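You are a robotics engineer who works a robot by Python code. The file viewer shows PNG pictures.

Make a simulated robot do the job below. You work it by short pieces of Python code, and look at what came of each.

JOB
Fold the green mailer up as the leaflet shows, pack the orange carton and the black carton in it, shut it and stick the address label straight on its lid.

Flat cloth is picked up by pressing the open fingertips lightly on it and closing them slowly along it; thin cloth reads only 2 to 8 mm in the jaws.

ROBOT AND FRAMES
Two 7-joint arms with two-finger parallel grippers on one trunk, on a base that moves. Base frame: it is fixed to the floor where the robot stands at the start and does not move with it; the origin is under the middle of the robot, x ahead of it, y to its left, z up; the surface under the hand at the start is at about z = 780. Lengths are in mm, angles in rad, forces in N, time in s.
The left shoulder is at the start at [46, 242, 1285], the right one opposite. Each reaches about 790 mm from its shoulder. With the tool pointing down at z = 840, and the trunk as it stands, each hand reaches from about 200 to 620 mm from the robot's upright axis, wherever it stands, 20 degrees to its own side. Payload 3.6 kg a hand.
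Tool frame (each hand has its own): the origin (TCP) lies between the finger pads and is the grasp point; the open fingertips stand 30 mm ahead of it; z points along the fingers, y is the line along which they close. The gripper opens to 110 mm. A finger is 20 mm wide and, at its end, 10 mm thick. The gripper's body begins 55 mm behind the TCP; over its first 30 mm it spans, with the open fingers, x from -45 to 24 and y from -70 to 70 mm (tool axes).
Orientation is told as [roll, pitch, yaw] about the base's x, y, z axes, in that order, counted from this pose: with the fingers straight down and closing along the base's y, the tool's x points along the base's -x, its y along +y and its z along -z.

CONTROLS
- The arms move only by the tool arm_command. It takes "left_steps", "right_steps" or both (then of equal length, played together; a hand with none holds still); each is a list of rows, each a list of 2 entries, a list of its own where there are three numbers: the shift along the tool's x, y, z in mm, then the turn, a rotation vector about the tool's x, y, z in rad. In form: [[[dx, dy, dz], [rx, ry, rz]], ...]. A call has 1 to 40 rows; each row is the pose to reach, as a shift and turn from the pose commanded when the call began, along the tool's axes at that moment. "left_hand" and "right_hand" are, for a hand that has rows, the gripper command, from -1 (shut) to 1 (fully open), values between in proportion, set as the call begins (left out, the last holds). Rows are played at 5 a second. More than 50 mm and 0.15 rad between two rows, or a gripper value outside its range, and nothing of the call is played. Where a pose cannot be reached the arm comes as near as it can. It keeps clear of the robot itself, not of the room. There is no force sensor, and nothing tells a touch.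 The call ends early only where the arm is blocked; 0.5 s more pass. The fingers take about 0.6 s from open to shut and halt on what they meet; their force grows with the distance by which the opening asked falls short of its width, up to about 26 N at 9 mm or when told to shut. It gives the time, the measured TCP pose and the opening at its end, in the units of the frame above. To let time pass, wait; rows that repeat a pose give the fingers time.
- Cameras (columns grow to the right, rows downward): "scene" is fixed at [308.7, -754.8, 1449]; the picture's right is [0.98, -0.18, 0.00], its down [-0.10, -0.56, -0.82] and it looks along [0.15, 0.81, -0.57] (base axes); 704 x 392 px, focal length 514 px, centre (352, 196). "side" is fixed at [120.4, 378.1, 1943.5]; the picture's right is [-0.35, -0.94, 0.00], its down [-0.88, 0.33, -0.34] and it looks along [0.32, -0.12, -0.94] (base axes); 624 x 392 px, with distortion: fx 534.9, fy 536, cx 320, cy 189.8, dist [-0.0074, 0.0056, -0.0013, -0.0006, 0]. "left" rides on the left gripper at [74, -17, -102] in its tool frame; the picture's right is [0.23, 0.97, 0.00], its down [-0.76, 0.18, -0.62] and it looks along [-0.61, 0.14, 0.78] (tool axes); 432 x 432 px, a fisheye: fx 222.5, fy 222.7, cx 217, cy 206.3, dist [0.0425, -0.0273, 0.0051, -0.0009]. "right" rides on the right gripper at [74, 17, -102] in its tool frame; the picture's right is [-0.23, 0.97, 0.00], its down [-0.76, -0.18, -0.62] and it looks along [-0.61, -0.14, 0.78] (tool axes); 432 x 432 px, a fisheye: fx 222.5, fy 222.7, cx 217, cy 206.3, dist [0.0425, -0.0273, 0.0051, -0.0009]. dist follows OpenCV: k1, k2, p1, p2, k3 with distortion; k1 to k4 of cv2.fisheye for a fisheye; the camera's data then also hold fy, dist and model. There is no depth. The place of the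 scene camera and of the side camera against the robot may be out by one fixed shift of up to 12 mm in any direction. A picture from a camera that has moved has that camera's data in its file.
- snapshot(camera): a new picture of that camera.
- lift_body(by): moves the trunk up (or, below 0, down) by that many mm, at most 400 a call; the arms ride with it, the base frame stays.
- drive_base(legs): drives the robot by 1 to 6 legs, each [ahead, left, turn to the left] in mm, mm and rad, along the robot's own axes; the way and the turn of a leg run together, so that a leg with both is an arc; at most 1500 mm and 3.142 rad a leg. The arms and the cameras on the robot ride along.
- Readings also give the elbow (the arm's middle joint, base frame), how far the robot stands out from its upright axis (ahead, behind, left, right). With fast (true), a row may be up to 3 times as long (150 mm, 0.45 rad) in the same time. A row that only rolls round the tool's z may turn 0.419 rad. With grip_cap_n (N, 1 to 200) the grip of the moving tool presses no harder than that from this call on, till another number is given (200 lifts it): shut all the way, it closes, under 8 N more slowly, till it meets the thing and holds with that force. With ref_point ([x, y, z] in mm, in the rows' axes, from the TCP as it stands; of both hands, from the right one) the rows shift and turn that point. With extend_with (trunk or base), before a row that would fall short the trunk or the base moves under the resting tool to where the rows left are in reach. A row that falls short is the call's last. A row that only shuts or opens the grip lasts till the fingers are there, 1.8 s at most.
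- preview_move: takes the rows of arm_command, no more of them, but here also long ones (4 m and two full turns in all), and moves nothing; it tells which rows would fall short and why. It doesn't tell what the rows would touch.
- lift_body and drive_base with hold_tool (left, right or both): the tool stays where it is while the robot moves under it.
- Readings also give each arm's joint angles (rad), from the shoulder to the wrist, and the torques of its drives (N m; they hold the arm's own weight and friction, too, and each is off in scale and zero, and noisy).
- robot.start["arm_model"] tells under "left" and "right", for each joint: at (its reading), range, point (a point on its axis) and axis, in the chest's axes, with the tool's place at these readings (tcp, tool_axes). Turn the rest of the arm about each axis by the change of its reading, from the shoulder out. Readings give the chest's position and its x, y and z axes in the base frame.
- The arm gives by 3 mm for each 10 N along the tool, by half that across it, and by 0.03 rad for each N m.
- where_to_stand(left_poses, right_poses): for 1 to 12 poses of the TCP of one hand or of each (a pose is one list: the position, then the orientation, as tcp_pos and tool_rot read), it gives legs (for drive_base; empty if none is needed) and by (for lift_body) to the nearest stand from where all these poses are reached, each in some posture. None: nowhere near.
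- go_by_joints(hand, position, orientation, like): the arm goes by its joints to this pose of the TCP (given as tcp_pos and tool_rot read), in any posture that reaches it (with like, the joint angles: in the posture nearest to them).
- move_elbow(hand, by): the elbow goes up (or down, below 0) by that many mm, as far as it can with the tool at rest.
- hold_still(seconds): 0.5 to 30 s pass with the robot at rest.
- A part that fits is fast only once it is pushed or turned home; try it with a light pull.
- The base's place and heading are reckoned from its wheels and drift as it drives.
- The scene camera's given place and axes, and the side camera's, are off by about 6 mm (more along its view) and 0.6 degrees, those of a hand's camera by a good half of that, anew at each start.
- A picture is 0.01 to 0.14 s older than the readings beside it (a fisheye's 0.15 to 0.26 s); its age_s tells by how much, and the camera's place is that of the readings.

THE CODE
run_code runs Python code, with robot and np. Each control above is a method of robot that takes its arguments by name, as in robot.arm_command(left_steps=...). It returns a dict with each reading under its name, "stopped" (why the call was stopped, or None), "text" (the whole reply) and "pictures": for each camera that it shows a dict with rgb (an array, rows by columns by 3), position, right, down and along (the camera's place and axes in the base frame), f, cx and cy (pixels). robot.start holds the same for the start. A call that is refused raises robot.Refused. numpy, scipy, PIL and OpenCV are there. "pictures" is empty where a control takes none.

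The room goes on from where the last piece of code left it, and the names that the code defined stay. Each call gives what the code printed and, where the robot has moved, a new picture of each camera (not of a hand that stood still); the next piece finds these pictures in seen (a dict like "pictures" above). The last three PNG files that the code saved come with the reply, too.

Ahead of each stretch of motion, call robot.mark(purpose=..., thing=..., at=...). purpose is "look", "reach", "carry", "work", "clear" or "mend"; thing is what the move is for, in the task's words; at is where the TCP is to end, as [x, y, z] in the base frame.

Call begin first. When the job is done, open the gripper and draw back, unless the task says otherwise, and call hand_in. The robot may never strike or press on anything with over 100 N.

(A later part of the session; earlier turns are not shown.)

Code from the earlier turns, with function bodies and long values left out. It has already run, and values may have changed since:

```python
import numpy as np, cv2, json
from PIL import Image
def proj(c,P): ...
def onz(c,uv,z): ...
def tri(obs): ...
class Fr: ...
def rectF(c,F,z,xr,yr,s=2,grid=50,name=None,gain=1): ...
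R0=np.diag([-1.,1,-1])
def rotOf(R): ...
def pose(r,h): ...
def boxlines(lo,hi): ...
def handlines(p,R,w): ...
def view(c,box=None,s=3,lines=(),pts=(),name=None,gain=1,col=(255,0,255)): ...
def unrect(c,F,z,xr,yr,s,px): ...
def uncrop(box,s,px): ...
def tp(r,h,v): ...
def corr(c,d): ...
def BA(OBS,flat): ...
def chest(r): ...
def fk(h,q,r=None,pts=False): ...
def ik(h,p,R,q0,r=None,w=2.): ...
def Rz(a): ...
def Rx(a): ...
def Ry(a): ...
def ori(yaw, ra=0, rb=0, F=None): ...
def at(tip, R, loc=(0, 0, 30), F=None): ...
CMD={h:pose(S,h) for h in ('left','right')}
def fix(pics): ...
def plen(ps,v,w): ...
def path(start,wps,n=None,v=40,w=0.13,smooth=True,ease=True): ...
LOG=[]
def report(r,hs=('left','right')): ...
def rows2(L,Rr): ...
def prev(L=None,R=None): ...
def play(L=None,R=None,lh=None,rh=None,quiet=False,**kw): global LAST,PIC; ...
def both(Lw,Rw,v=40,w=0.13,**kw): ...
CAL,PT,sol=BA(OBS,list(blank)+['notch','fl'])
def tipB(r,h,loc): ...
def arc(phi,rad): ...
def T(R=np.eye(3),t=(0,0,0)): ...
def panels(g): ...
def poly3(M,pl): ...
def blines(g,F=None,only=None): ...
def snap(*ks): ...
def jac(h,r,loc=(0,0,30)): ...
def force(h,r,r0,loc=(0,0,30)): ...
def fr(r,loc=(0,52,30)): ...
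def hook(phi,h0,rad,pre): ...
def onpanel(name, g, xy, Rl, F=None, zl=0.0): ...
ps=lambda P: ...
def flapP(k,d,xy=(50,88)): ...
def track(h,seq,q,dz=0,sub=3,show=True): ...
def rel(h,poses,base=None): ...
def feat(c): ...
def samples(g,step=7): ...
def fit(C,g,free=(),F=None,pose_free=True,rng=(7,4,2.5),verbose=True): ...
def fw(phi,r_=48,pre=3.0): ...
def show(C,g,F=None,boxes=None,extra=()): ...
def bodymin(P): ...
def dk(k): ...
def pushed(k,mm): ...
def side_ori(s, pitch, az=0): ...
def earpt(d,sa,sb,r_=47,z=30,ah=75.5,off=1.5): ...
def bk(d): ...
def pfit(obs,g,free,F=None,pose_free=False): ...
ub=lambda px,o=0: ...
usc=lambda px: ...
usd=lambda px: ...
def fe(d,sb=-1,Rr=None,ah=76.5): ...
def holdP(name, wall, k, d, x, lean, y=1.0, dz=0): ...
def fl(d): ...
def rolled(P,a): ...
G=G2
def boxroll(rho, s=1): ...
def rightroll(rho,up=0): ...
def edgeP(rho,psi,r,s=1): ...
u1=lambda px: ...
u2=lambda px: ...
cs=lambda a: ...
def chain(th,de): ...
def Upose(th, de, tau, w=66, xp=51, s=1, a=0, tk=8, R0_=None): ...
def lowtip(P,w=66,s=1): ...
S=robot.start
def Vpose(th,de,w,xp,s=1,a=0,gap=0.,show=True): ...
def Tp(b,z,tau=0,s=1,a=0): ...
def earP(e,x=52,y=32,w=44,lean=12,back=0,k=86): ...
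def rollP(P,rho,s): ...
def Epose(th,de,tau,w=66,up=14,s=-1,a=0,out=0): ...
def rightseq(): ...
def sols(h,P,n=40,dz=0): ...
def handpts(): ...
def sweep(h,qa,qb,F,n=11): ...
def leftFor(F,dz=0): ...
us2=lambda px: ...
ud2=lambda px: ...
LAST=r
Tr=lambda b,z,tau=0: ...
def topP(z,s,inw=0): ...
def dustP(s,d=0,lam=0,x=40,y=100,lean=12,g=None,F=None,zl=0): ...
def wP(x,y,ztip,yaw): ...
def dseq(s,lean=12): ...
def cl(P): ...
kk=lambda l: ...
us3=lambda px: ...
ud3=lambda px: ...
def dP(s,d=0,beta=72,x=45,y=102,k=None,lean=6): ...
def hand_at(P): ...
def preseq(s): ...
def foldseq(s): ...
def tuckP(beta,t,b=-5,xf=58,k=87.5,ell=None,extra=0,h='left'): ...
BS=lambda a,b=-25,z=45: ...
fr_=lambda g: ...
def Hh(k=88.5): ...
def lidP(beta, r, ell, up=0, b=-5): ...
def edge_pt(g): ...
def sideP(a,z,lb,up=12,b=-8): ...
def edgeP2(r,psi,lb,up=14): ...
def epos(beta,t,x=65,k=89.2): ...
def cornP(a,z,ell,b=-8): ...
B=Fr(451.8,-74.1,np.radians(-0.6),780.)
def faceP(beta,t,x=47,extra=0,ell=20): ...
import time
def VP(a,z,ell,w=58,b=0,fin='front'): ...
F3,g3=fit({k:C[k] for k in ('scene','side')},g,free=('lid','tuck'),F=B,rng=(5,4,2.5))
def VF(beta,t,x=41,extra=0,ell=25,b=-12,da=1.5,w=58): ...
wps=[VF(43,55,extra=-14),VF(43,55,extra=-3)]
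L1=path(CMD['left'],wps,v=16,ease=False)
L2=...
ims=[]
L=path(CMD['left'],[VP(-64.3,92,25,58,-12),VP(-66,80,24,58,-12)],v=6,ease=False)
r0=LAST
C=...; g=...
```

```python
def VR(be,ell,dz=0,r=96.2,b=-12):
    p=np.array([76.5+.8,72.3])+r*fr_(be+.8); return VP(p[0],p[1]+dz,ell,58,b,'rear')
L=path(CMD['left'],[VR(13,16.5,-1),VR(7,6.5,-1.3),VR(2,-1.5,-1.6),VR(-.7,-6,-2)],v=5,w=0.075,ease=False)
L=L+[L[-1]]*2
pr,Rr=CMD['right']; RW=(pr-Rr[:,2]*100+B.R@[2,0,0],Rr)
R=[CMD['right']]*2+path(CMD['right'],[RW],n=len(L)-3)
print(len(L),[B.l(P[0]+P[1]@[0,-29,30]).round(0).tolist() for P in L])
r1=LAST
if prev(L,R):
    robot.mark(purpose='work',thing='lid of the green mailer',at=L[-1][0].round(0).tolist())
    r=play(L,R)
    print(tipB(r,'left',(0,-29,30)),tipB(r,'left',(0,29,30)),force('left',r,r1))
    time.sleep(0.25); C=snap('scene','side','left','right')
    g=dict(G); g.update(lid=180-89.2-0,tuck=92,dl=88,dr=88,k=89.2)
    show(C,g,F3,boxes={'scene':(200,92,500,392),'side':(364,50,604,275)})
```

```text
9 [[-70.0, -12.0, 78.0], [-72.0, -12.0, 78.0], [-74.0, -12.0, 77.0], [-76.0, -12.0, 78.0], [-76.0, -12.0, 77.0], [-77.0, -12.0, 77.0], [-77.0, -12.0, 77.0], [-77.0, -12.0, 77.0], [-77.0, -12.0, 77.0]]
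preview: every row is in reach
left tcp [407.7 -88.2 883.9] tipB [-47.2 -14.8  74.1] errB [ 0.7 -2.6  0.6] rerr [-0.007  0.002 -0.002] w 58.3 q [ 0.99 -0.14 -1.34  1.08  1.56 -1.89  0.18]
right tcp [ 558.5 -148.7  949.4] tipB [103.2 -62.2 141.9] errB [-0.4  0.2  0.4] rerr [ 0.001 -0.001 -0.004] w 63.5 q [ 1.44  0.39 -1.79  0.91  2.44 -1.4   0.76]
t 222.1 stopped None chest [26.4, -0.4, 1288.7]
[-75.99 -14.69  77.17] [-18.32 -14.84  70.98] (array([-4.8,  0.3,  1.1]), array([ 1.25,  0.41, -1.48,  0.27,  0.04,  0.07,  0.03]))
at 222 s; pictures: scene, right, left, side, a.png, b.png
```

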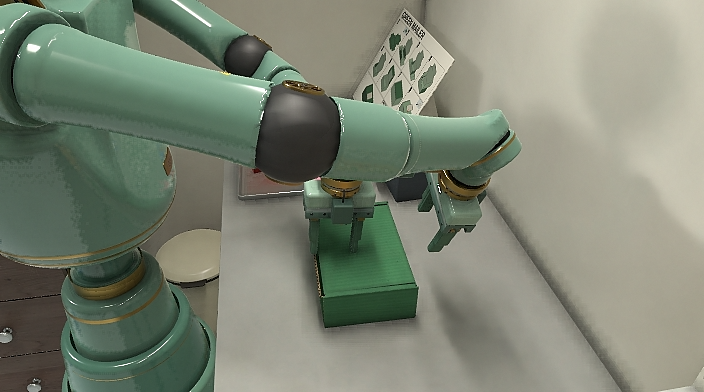

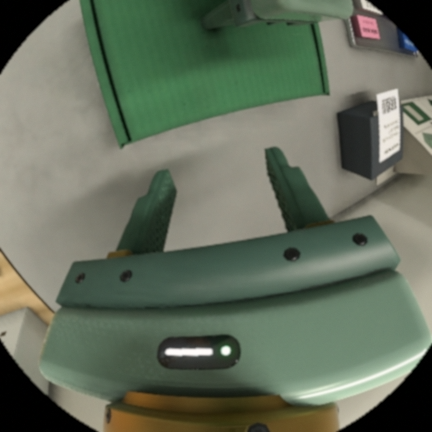

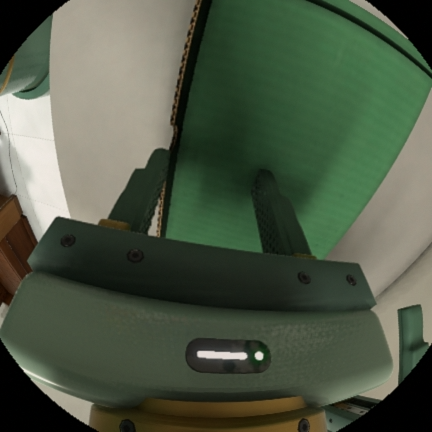

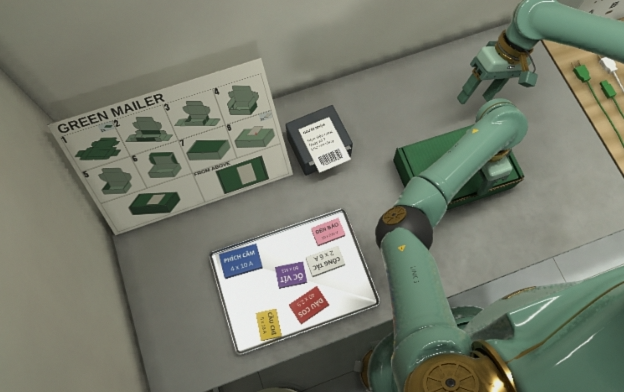

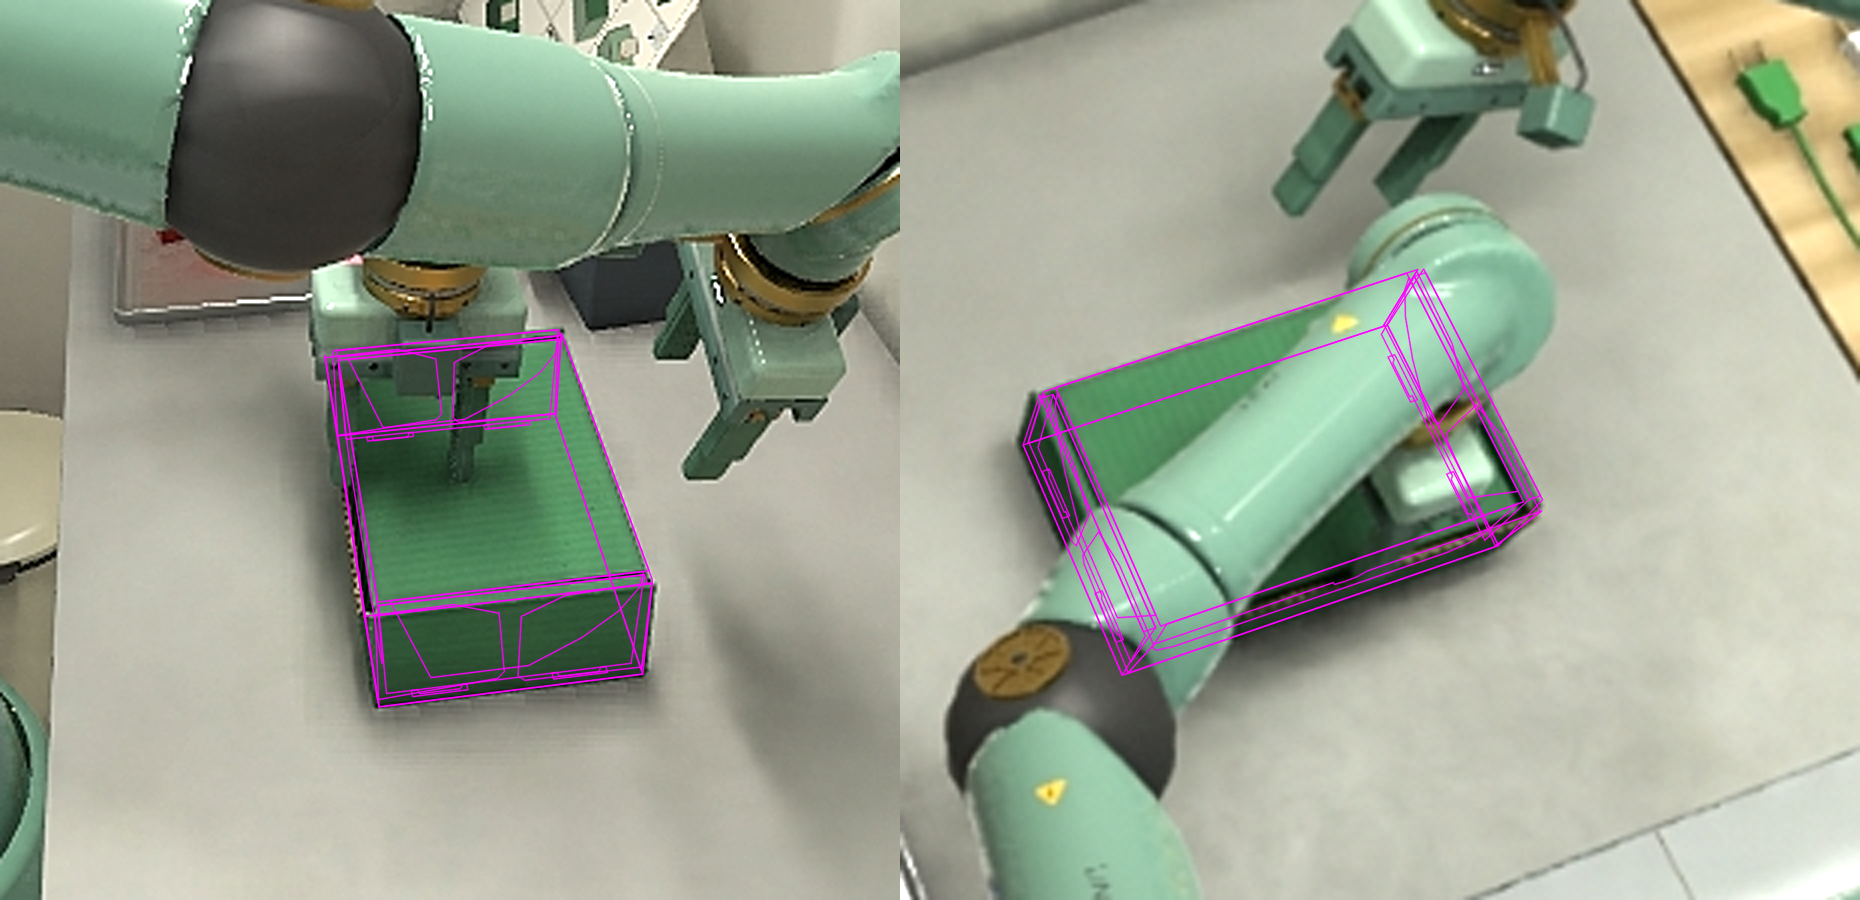

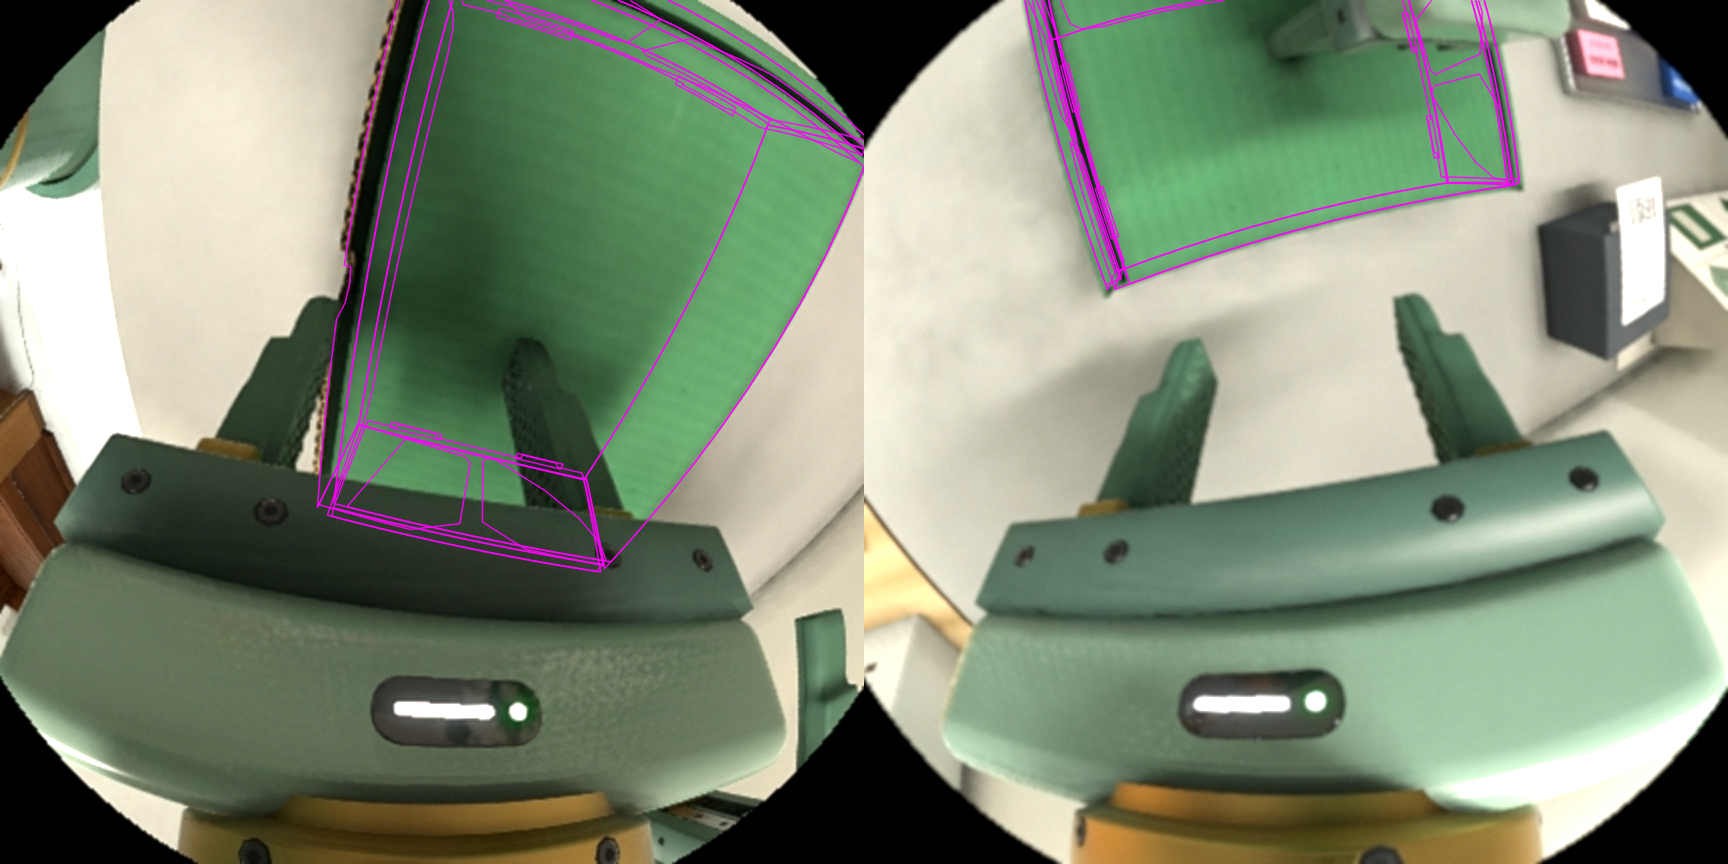

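```python
a=view(C['side'],(275,90,375,190),9)
b=view(C['right'],(325,75,425,195),8)
Image.fromarray(np.hstack([a,b[:900]])).save('a.png')
Image.fromarray(view(C['side'],(150,80,300,220),8)).save('b.png')
print(CAL)
```

```text
{'scene': array([ 9.168,  3.659,  0.206,  0.004, -0.   ,  0.002]), 'side': array([ 3.083, -3.484, 10.14 , -0.   ,  0.003,  0.006]), 'left': array([ 1.916, -0.424,  0.764,  0.005, -0.008, -0.002]), 'right': array([-1.669,  0.228,  3.926,  0.007, -0.002, -0.001])}
at 222 s; pictures: a.png, b.png
```

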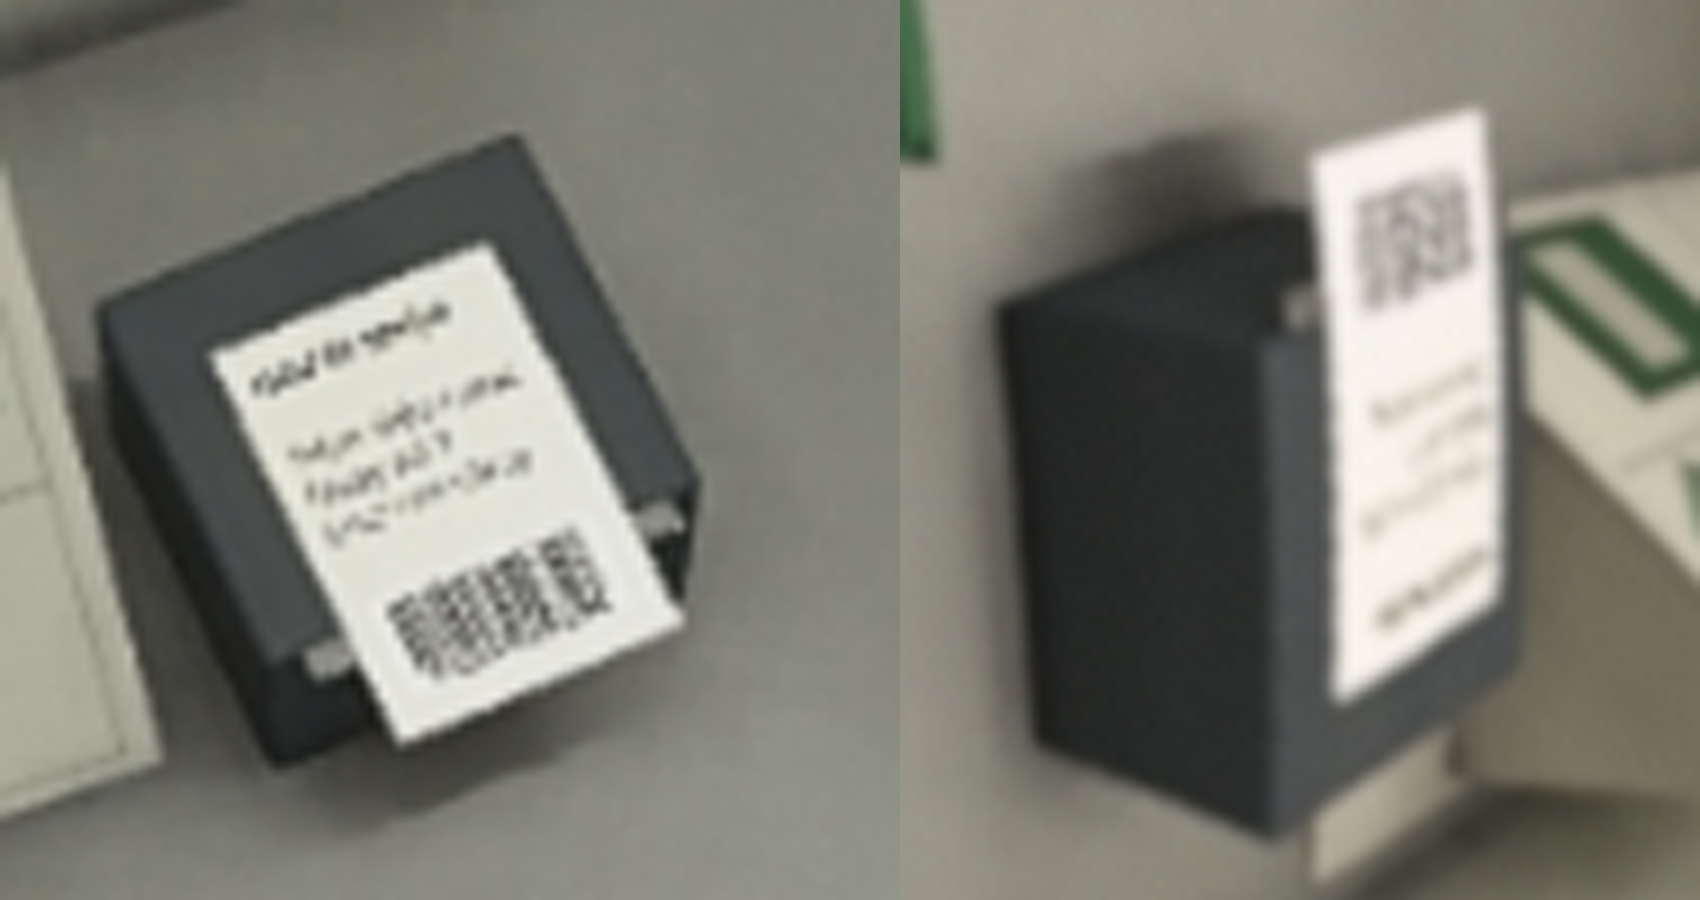

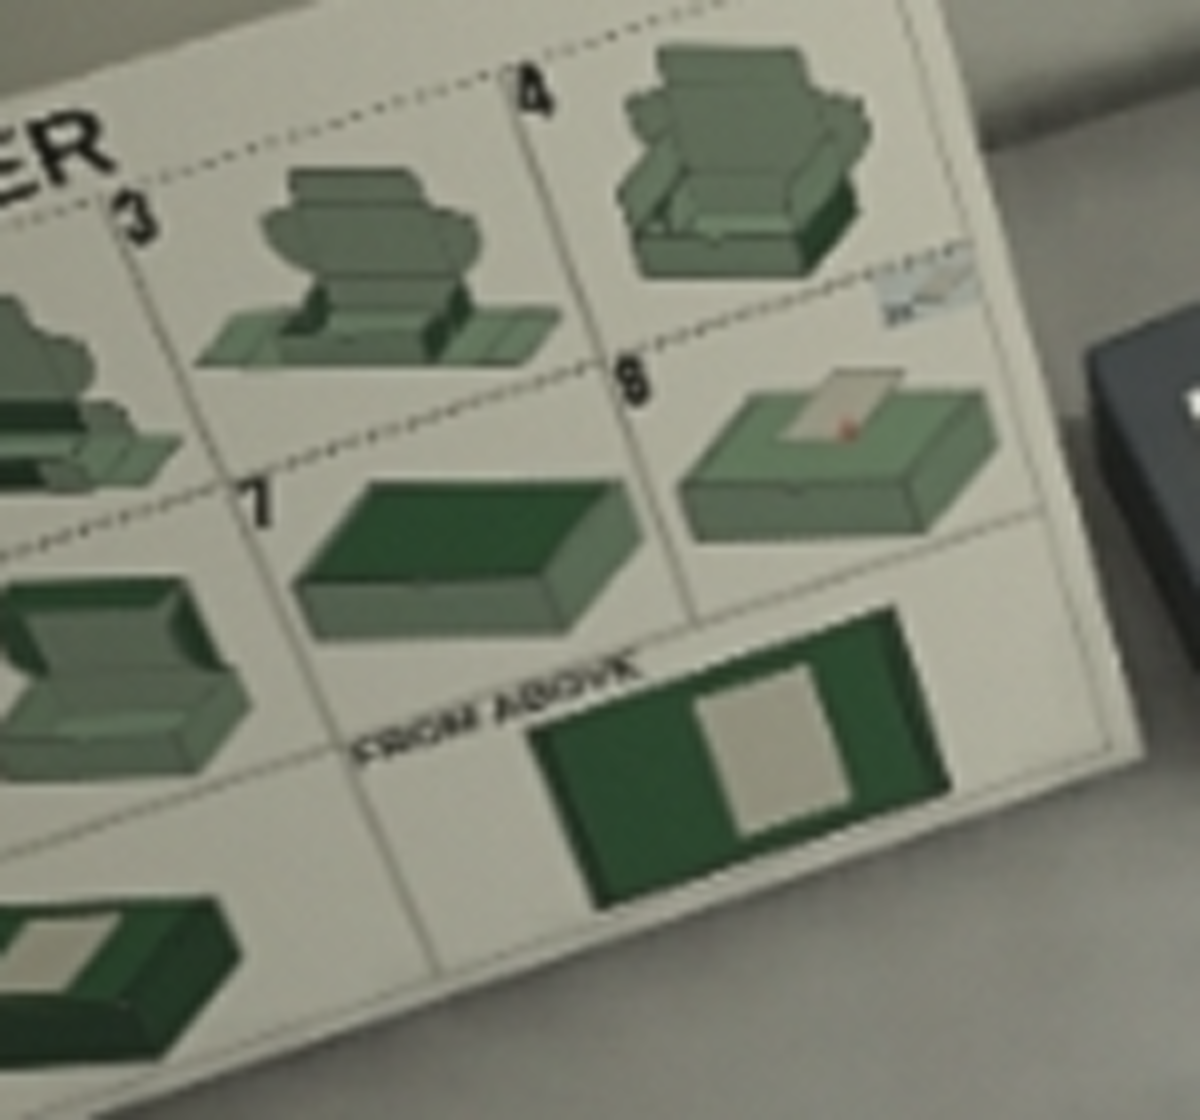

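```python
px=lambda o,s:(lambda X,Y:np.array([o[0]+(X+.5)/s-.5,o[1]+(Y+.5)/s-.5]))
ps=px((275,90),9); pr_=px((325-900/8,75),8)
obs={'FL':(ps(208,354),pr_(1503,603)),'FR':(ps(488,241),pr_(1336,705)),'NR':(ps(686,622),pr_(1311,158)),'NL':(ps(399,747),pr_(1483,106)),
 'dispNR':(ps(700,475),pr_(1263,342)),'dispFR':(ps(520,132),pr_(1272,838)),'rollR':(ps(678,515),pr_(1288,308)),'dispNRbot':(ps(682,600),pr_(1000,308))}
LB={}
for k,(u,v) in obs.items():
    p,e=tri([(C['side'],u),(C['right'],v)]); LB[k]=p; print(k,p.round(1),e, onz(C['side'],u,853).round(1))
print(np.linalg.norm(LB['FL']-LB['NL']),np.linalg.norm(LB['FR']-LB['NR']),np.linalg.norm(LB['FL']-LB['FR']),np.linalg.norm(LB['NL']-LB['NR']))
Image.fromarray(view(S['pictures']['scene'],(370,125,460,215),9,gain=1.3)).save('a.png')
print([ (i,list(r['pictures'].keys())) for i,r in enumerate(LOG[:3])])
Image.fromarray(rectF(C['side'],Fr(0,0,0,780.),35,(200,520),(150,420),3,50,gain=1)).save('b.png')
```

```text
FL [651.1 233.5 857.7] [array([-0.2, -0.8]), array([-0.3, -1. ])] [651.3 233.2 853. ]
FR [656.5 156.8 855.9] [array([-0.1, -0.6]), array([-0.2, -0.8])] [656.5 156.5 853. ]
NR [542.6 148.2 854.9] [array([-0.2, -0.4]), array([-0.3, -0.6])] [542.2 147.8 853. ]
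NL [536.  225.4 855.5] [array([-0.2, -0.5]), array([-0.2, -0.6])] [535.7 225.  853. ]
dispNR [577.3 130.2 853.5] [array([0. , 0.1]), array([0. , 0.1])] [577.7 130.1 853. ]
dispFR [682.9 138.  853.8] [array([-0. , -0.2]), array([-0.1, -0.3])] [682.7 138.  853. ]
rollR [570.7 139.2 853.3] [array([-0.2, -0.5]), array([-0.3, -0.7])] [569.5 139.2 853. ]
dispNRbot [577.5 131.9 782.6] [array([-0.3, -0.8]), array([-0.4, -1. ])] [548.  146.6 853. ]
115.38908610950686 114.27152728500506 76.88078581313312 77.45314102402072
[(0, []), (1, []), (2, [])]
at 222 s; pictures: a.png, b.png
```

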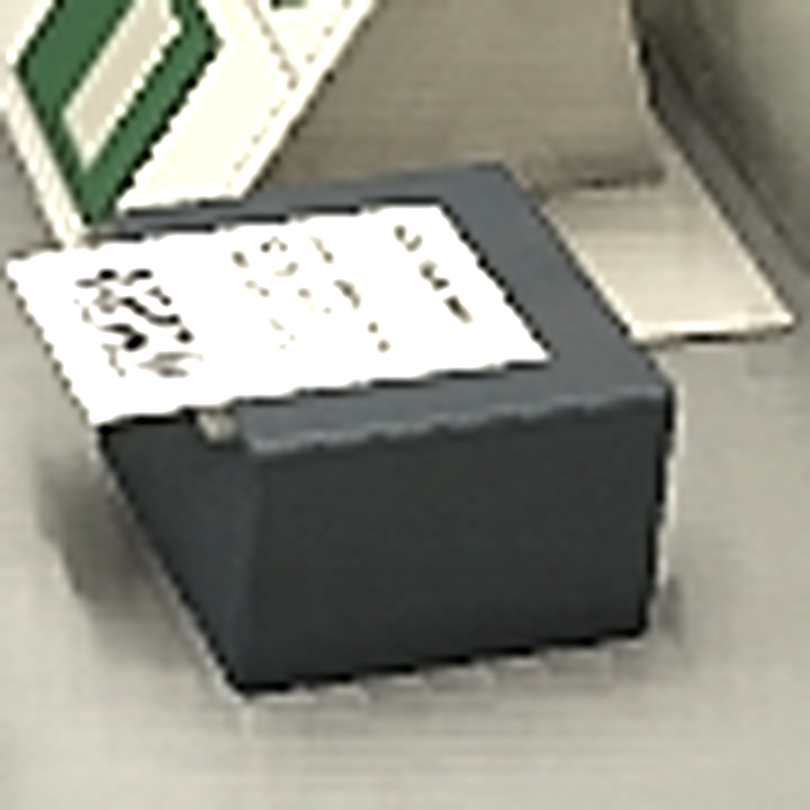

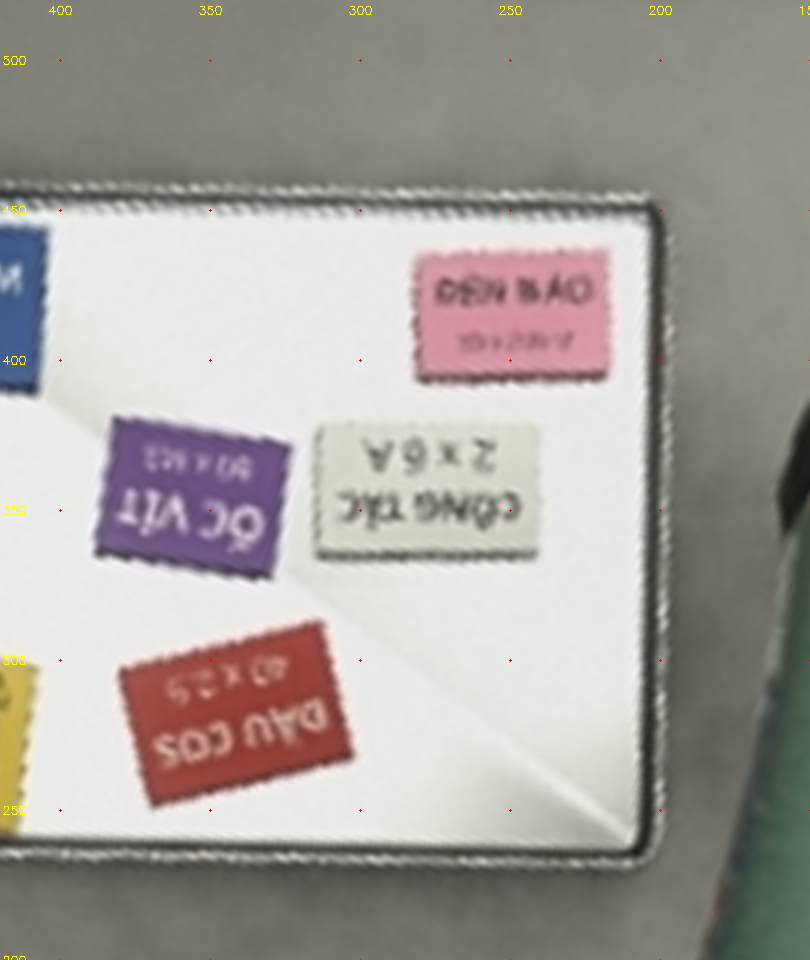

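```python
LN=np.array([539.2,186.5,854.]); LH=4.2
def Rl(pitch,yaw): return Rz(yaw)@Ry(-(90-pitch))@Rz(-90)@R0
def TP(p,R): return (np.array(p,float)-R[:,2]*30,R)
dL=np.array([np.cos(np.radians(LH)),np.sin(np.radians(LH)),0])
Pg=TP(LN+20*dL,Rl(7,LH)); Pp=TP(LN-35*dL+[0,0,7],Rl(7,LH))
print(Pg[1].round(2))
up=(CMD['left'][0]+[0,0,35],CMD['left'][1])
mid=TP([455,60,930],Rl(50,2))
for pit in (10,16,22):
    Pl=TP(F3.w([-57.5+115-95*np.cos(np.radians(pit)),-19,74+95*np.sin(np.radians(pit))]),Rl(pit,-1.2))
    seq=[CMD['left'],up,mid,Pp,Pg,(Pg[0]+[-10,0,45],Rl(10,LH)),(Pl[0]+[20,100,45],Pl[1]),(Pl[0]+[0,0,30],Pl[1]),Pl,(Pl[0]-Pl[1][:,2]*35,Pl[1])]
    print(pit); track('left',seq,np.array(LAST['left_joint angles']),show=(pit==10))
    prev(seq[1:])
print({k:v for k,v in LAST.items() if 'stand' in k or 'out' in k or 'ahead' in k})
```

```text
[[-0.07  0.12  0.99]
 [ 1.    0.01  0.07]
 [-0.    0.99 -0.12]]
10
    [ 0.99 -0.14 -1.34  1.08  1.56 -1.9   0.19] 0.0 elb [ 293.  168. 1106.] wr [ 427.  -86. 1072.]
    [ 1.05 -0.12 -1.33  1.17  1.67 -2.    0.29] 0.0 elb [ 303.  176. 1118.] wr [ 427.  -86. 1107.]
    [ 0.98  0.42 -1.51  1.99  0.87 -1.96  0.61] 0.0 elb [ 281.  343. 1103.] wr [ 314.   55. 1099.]
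    [ 0.85  0.55 -1.92  1.55 -0.25 -1.73  1.17] 0.0 elb [ 236.  380. 1078.] wr [287. 168. 888.]
    [ 0.92  0.47 -1.94  1.35 -0.25 -1.57  1.18] 0.0 elb [ 258.  359. 1086.] wr [341. 172. 881.]
    [ 1.    0.58 -1.91  1.62 -0.14 -1.61  1.05] 0.0 elb [ 260.  391. 1111.] wr [333. 172. 936.]
    [ 0.76  0.23 -1.82  1.7  -0.08 -2.01  0.91] 0.0 elb [ 239.  285. 1041.] wr [220.   9. 954.]
    [ 0.69 -0.09 -1.82  1.36 -0.08 -2.    0.91] 0.0 elb [ 218.  184. 1029.] wr [200. -91. 939.]
    [ 0.66 -0.13 -1.86  1.22 -0.11 -1.94  0.98] 0.0 elb [ 210.  174. 1026.] wr [200. -91. 909.]
    [ 0.6  -0.11 -1.85  1.31 -0.12 -2.04  0.97] 0.0 elb [ 194.  180. 1015.] wr [165. -90. 915.]
preview: every row is in reach
16
preview: every row is in reach
22
preview: every row is in reach
{"left joints allow a turn about the tool's z of": [3.142, -2.793], "right joints allow a turn about the tool's z of": [2.443, -4.014], 'stands out': [647.0, 285.0, 302.0, 405.0]}
at 222 s; pictures: scene, side
```

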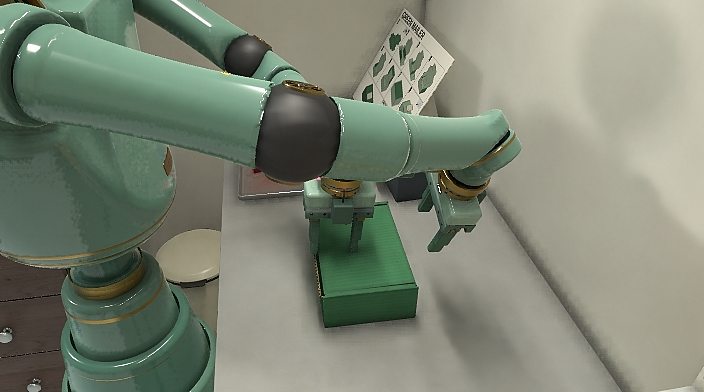

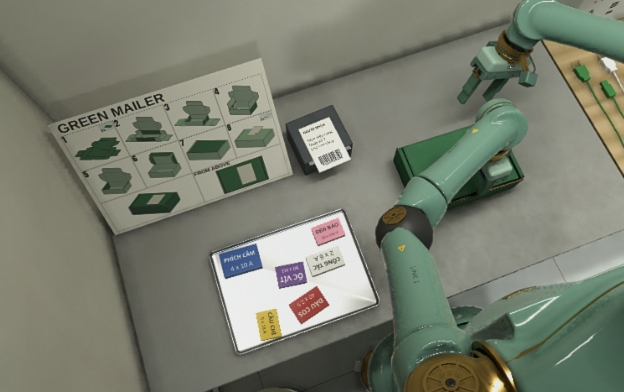

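```python
robot.mark(purpose='work',thing='lid of the green mailer',at=CMD['left'][0].round(0).tolist())
LAST=robot.hold_still(seconds=2)
p,Rc=CMD['left']
L=path(CMD['left'],[(p+[0,0,6],Rc),(p+[-2,6,24],Ry(-5)@Rc)],v=8,ease=False)
if prev(L):
    robot.mark(purpose='clear',thing='lid of the green mailer',at=L[-1][0].round(0).tolist())
    r=play(L)
    time.sleep(0.3); C=snap('scene','side','left','right')
    g=dict(G); g.update(lid=180-89.2-0,tuck=92,dl=88,dr=88,k=89.2)
    Image.fromarray(np.hstack([view(C['scene'],(290,190,440,340),6,gain=1.3),view(C['scene'],(290,190,440,340),6,blines(g,F3,only=['lid','sr','f','k']),gain=1.3)])).save('a.png')
```

```text
preview: every row is in reach
left tcp [406.5 -79.3 906.7] tipB [-45.9  -5.9  96.7] errB [ 1.4  0.3 -0.6] rerr [-0.007  0.006 -0.002] w 58.3 q [ 1.01 -0.08 -1.36  1.25  1.55 -1.94  0.31]
right tcp [ 559.3 -147.9  949.1] tipB [103.9 -61.3 141.7] errB [0.4 1.  0.1] rerr [ 0.003  0.001 -0.002] w 63.5 q [ 1.44  0.39 -1.79  0.91  2.44 -1.4   0.76]
t 225.3 stopped None chest [26.8, -0.7, 1288.6]
at 225 s; pictures: scene, left, side, a.png
```

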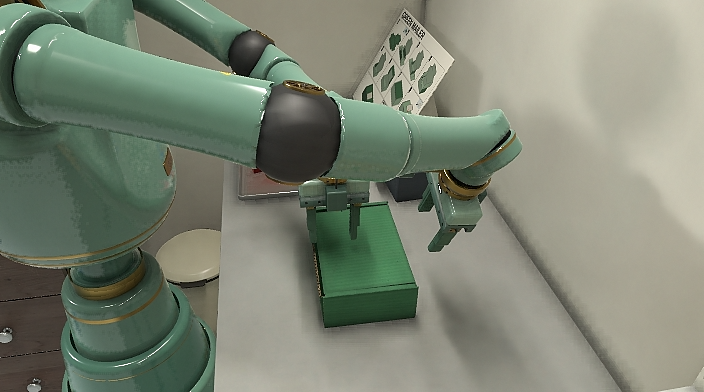

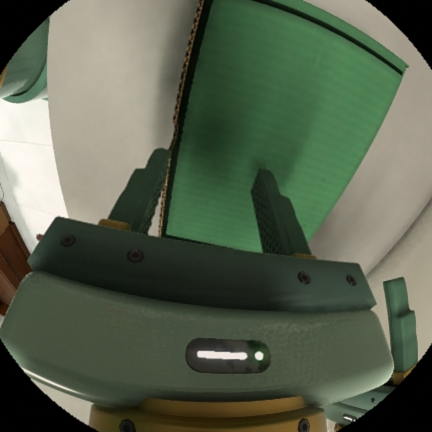

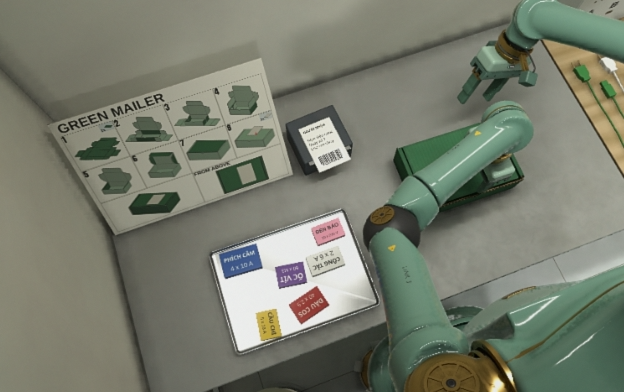

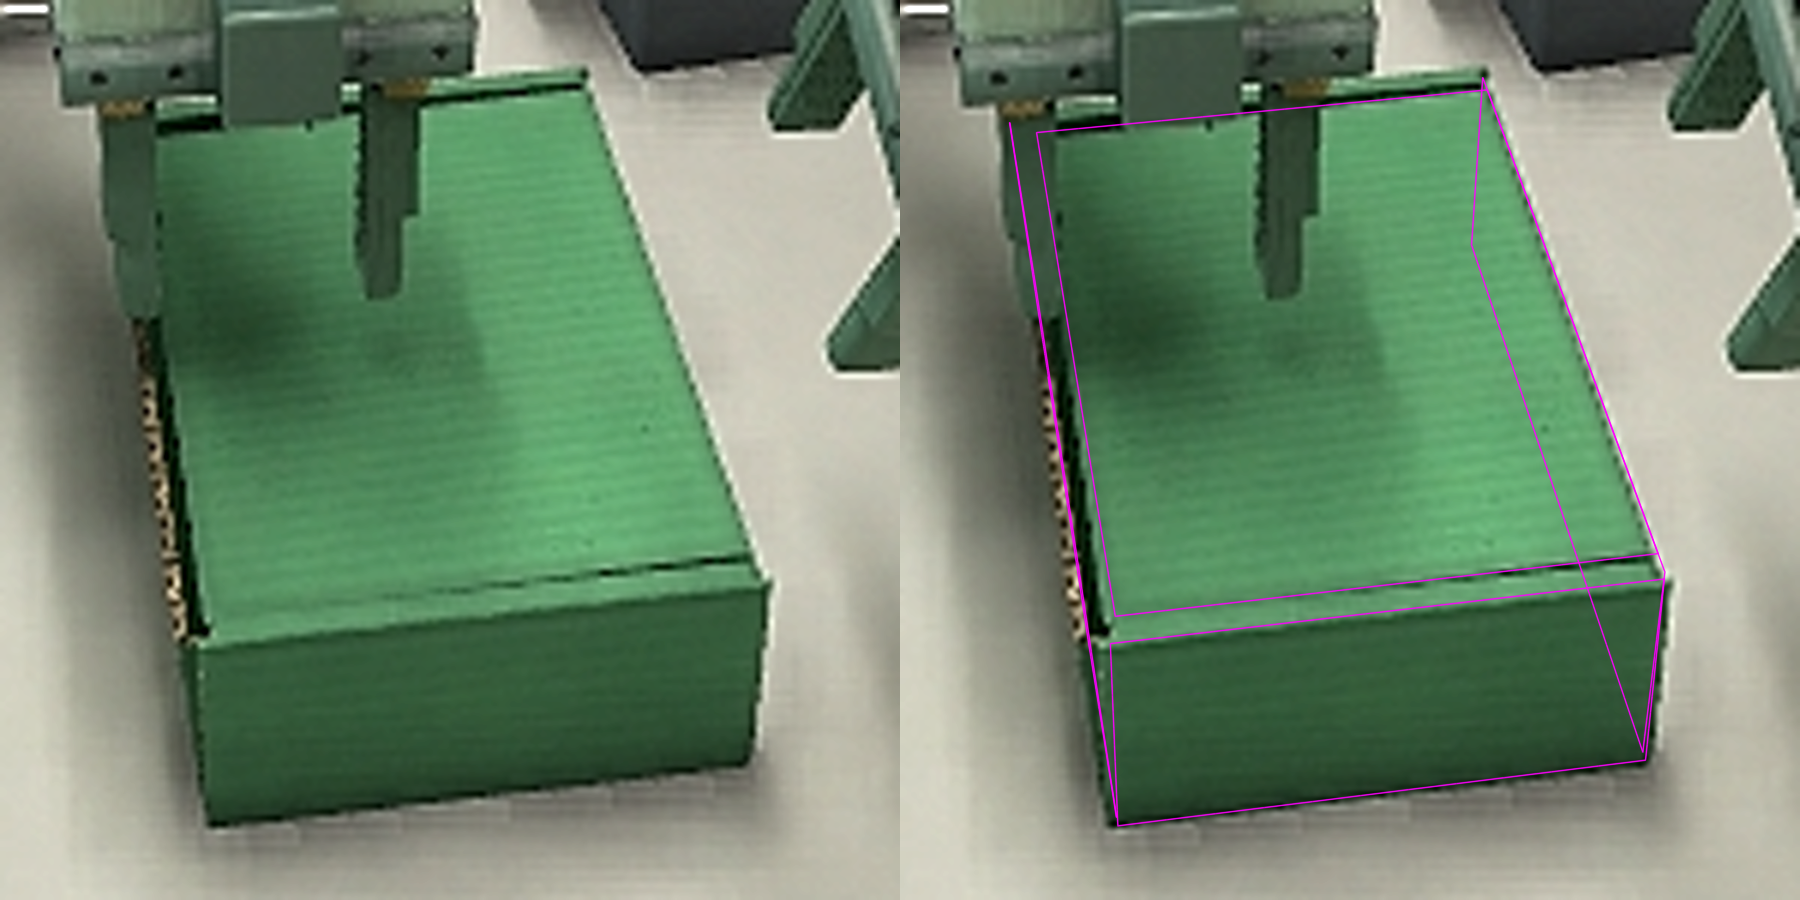

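```python
wps=[TP([425,-25,915],Rl(72,0.5)),TP([460,75,935],Rl(43,2)),TP([488,155,905],Rl(18,3.6)),TP(LN-32*dL+[0,0,6.4],Rl(7,LH))]
L=path(CMD['left'],wps,v=34,w=0.125)
print(len(L))
HPl=np.array([[x,y,z] for x in(-45,24) for y in(-58,58) for z in(-55,-110)]+[[x,y,z] for x in(-10,10) for y in(-40,40) for z in(30,)]+[[x,y,z] for x in(60,95) for y in(-37,3) for z in(-85,-125)])
for P in L:
    X=P[0]+HPl@P[1].T; i=X[:,2].argmin(); print(X[i].round(0),end=' ')
if prev(L):
    robot.mark(purpose='reach',thing='address label',at=Pg[0].round(0).tolist())
    r=play(L,lh=32)
    time.sleep(0.3); C=snap('scene','side','left','right')
    lab=[LB[k]*[1,1,0]+[0,0,854] for k in ('NL','NR','FR','FL')]; labL=[(lab[i],lab[(i+1)%4]) for i in range(4)]
    Image.fromarray(view(C['left'],None,3,labL,gain=1.2)).save('a.png')
```

```text
14
[369. -77. 886.] [377. -59. 896.] [385. -40. 902.] [394. -19. 904.] [404.   3. 905.] [415.  26. 906.] [426.  49. 906.] [436.  71. 905.] [447.  93. 899.] [458. 115. 888.] [470. 135. 875.] [482. 152. 859.] [412. 126. 831.] [419. 133. 813.] preview: every row is in reach
left tcp [477.7 179.7 862.4] tipB [ 52.9 256.5  78.7] errB [ 0.1 -2.3 -1.7] rerr [-0.004  0.001 -0.002] w 32.3 q [ 0.82  0.55 -1.87  1.52 -0.29 -1.7   1.15]
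right tcp [ 559.3 -148.   949.3] tipB [103.9 -61.4 141.9] errB [0.4 0.9 0.3] rerr [ 0.003  0.001 -0.002] w 63.5 q [ 1.44  0.39 -1.79  0.91  2.44 -1.4   0.76]
t 228.5 stopped None chest [26.7, -0.6, 1288.6]
at 228 s; pictures: scene, left, side, a.png
```

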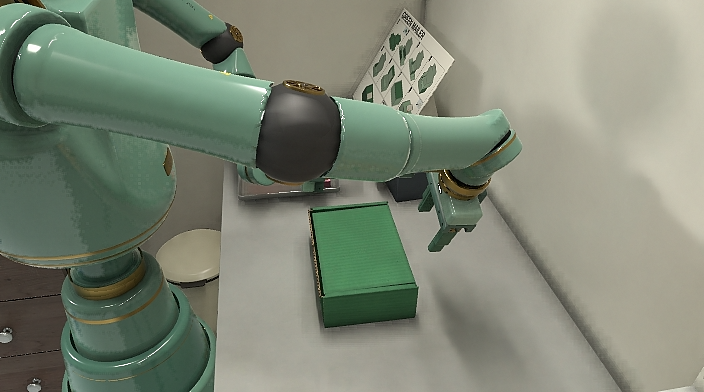

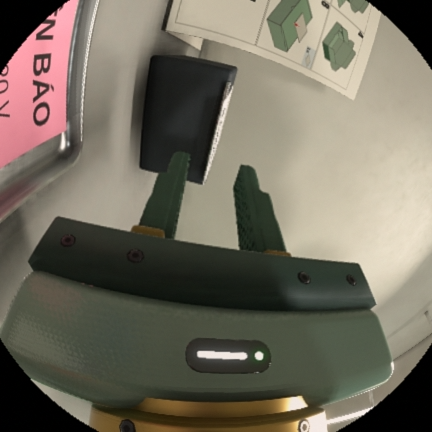

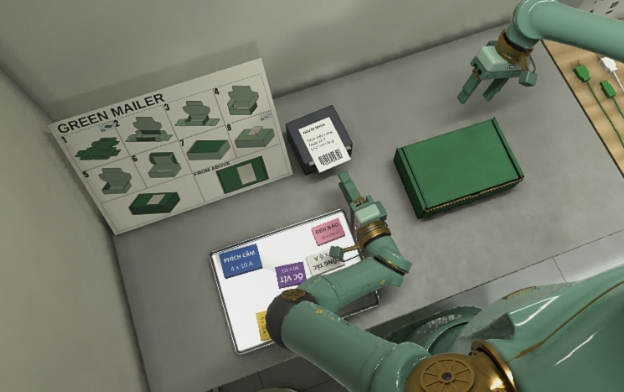

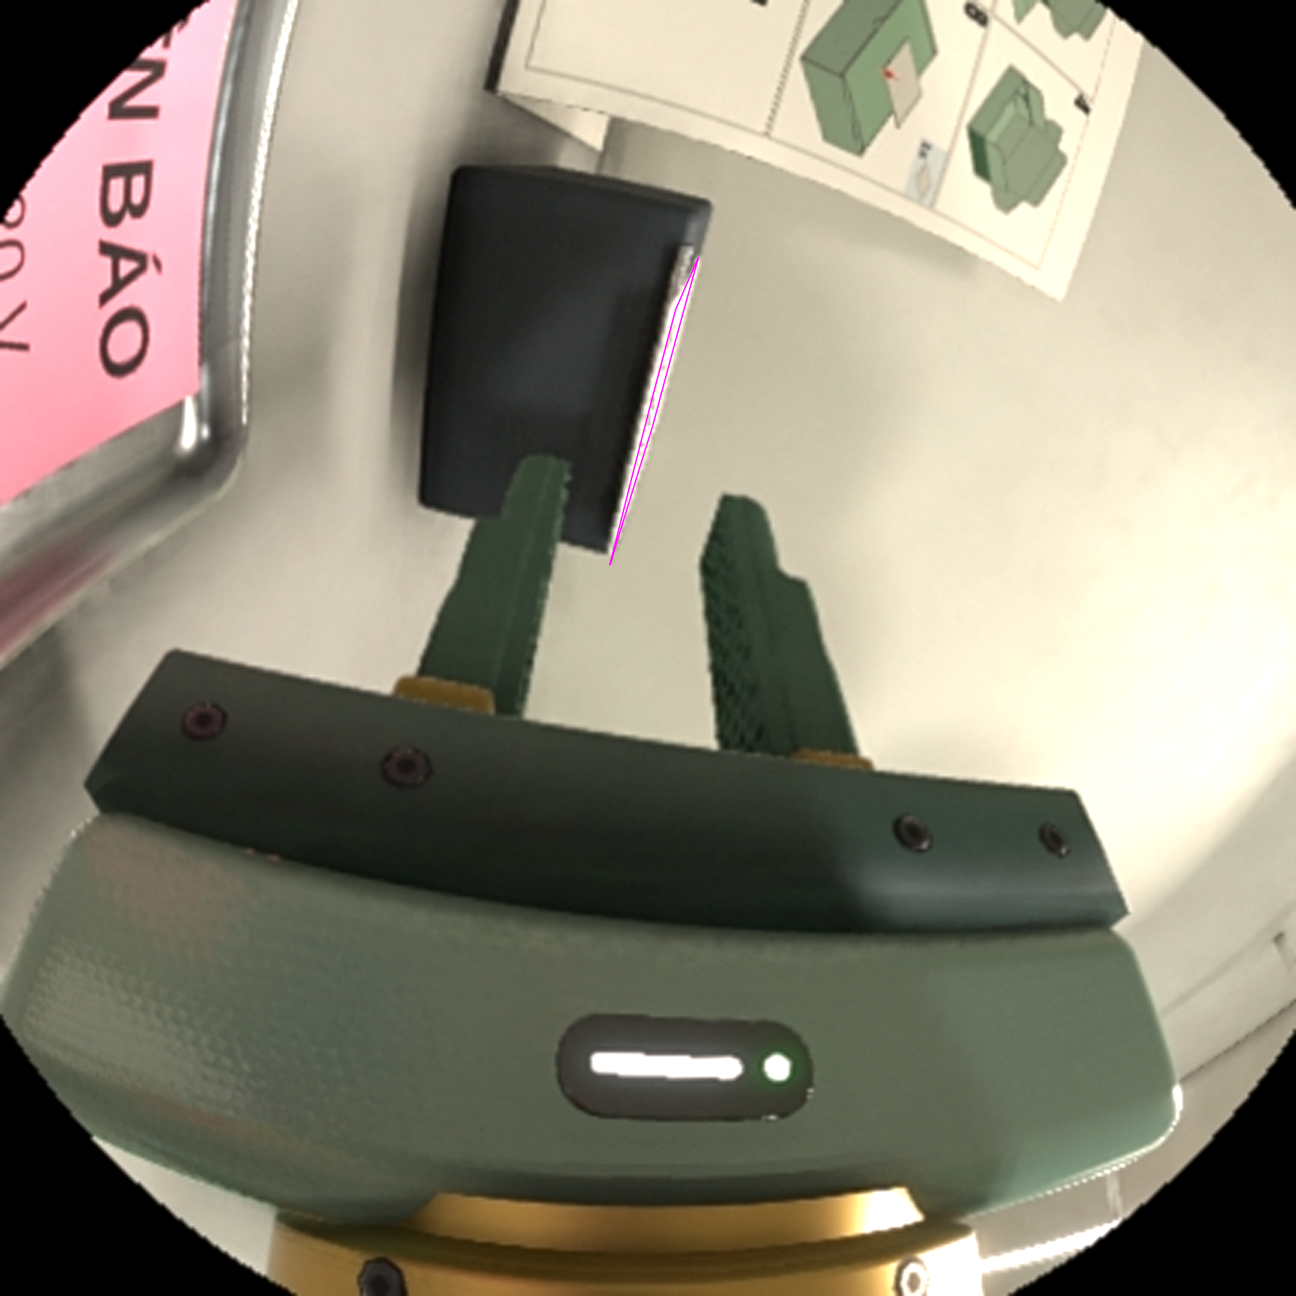

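```python
p,R_=pose(LAST,'left')
Image.fromarray(np.hstack([view(C['left'],(150,60,280,220),6,gain=1.3),view(C['left'],(150,60,280,220),6,labL+handlines(p,R_,32.3),gain=1.3)])).save('a.png')
pl=px((0,0),3)
print('pink NR corner',tri([(C['left'],pl(200,392)),(C['side'],proj(C['side'],np.array([437,217,815.])))]))
g0=dict(G); g0.update(lid=180-89.2-0,tuck=92,dl=88,dr=88,k=89.2)
F4,g4=fit({k:C[k] for k in ('scene','side')},g0,free=('f','k'),F=F3,rng=(4,2.5))
F5,_=fit({k:C[k] for k in ('side',)},g4,F=F4,rng=(3,2.5))
F6,_=fit({k:C[k] for k in ('scene',)},g4,F=F4,rng=(3,2.5))
F7,_=fit({k:C[k] for k in ('right',)},g4,F=F4,rng=(4,2.5))
Image.fromarray(np.hstack([rectF(C[k],F4,73.5,(-110,110),(-140,140),3,50,gain=1.3) for k in ('side','scene')])).save('b.png')
Cbox=C
```

```text
pink NR corner (array([442.485, 215.19 , 796.377]), [array([-0.4,  2. ]), array([-0.4, -0. ])])
fit [452.8 -75.1] -1.63 shift [0.1 1.7] {'f': np.float64(87.3), 'k': np.float64(89.6)} rms 1.2 {'base': 96, 'f': 100, 'k': 85, 'efr': 10, 'efl': 15, 'ekl': 18, 'ekr': 10, 'sl': 40, 'sr': 43, 'lid': 60, 'tl': 1}
fit [451.7 -72.6] -1.57 shift [-1.2  2.5] {} rms 0.77 {'base': 48, 'f': 34, 'k': 40, 'efr': 5, 'efl': 9, 'ekl': 17, 'sl': 32, 'sr': 7, 'tr': 1, 'lid': 30}
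fit [453.  -78.9] -1.7 shift [ 0.3 -3.7] {} rms 0.83 {'base': 49, 'f': 64, 'k': 45, 'efr': 4, 'efl': 9, 'ekr': 10, 'sl': 9, 'il': 1, 'sr': 35, 'lid': 30}
fit [453.6 -75.9] -1.68 shift [ 0.8 -0.7] {} rms 0.32 {'k': 33, 'ekl': 2, 'sl': 18, 'tl': 12, 'sr': 16, 'tr': 18, 'lid': 29}
at 228 s; pictures: a.png, b.png
```

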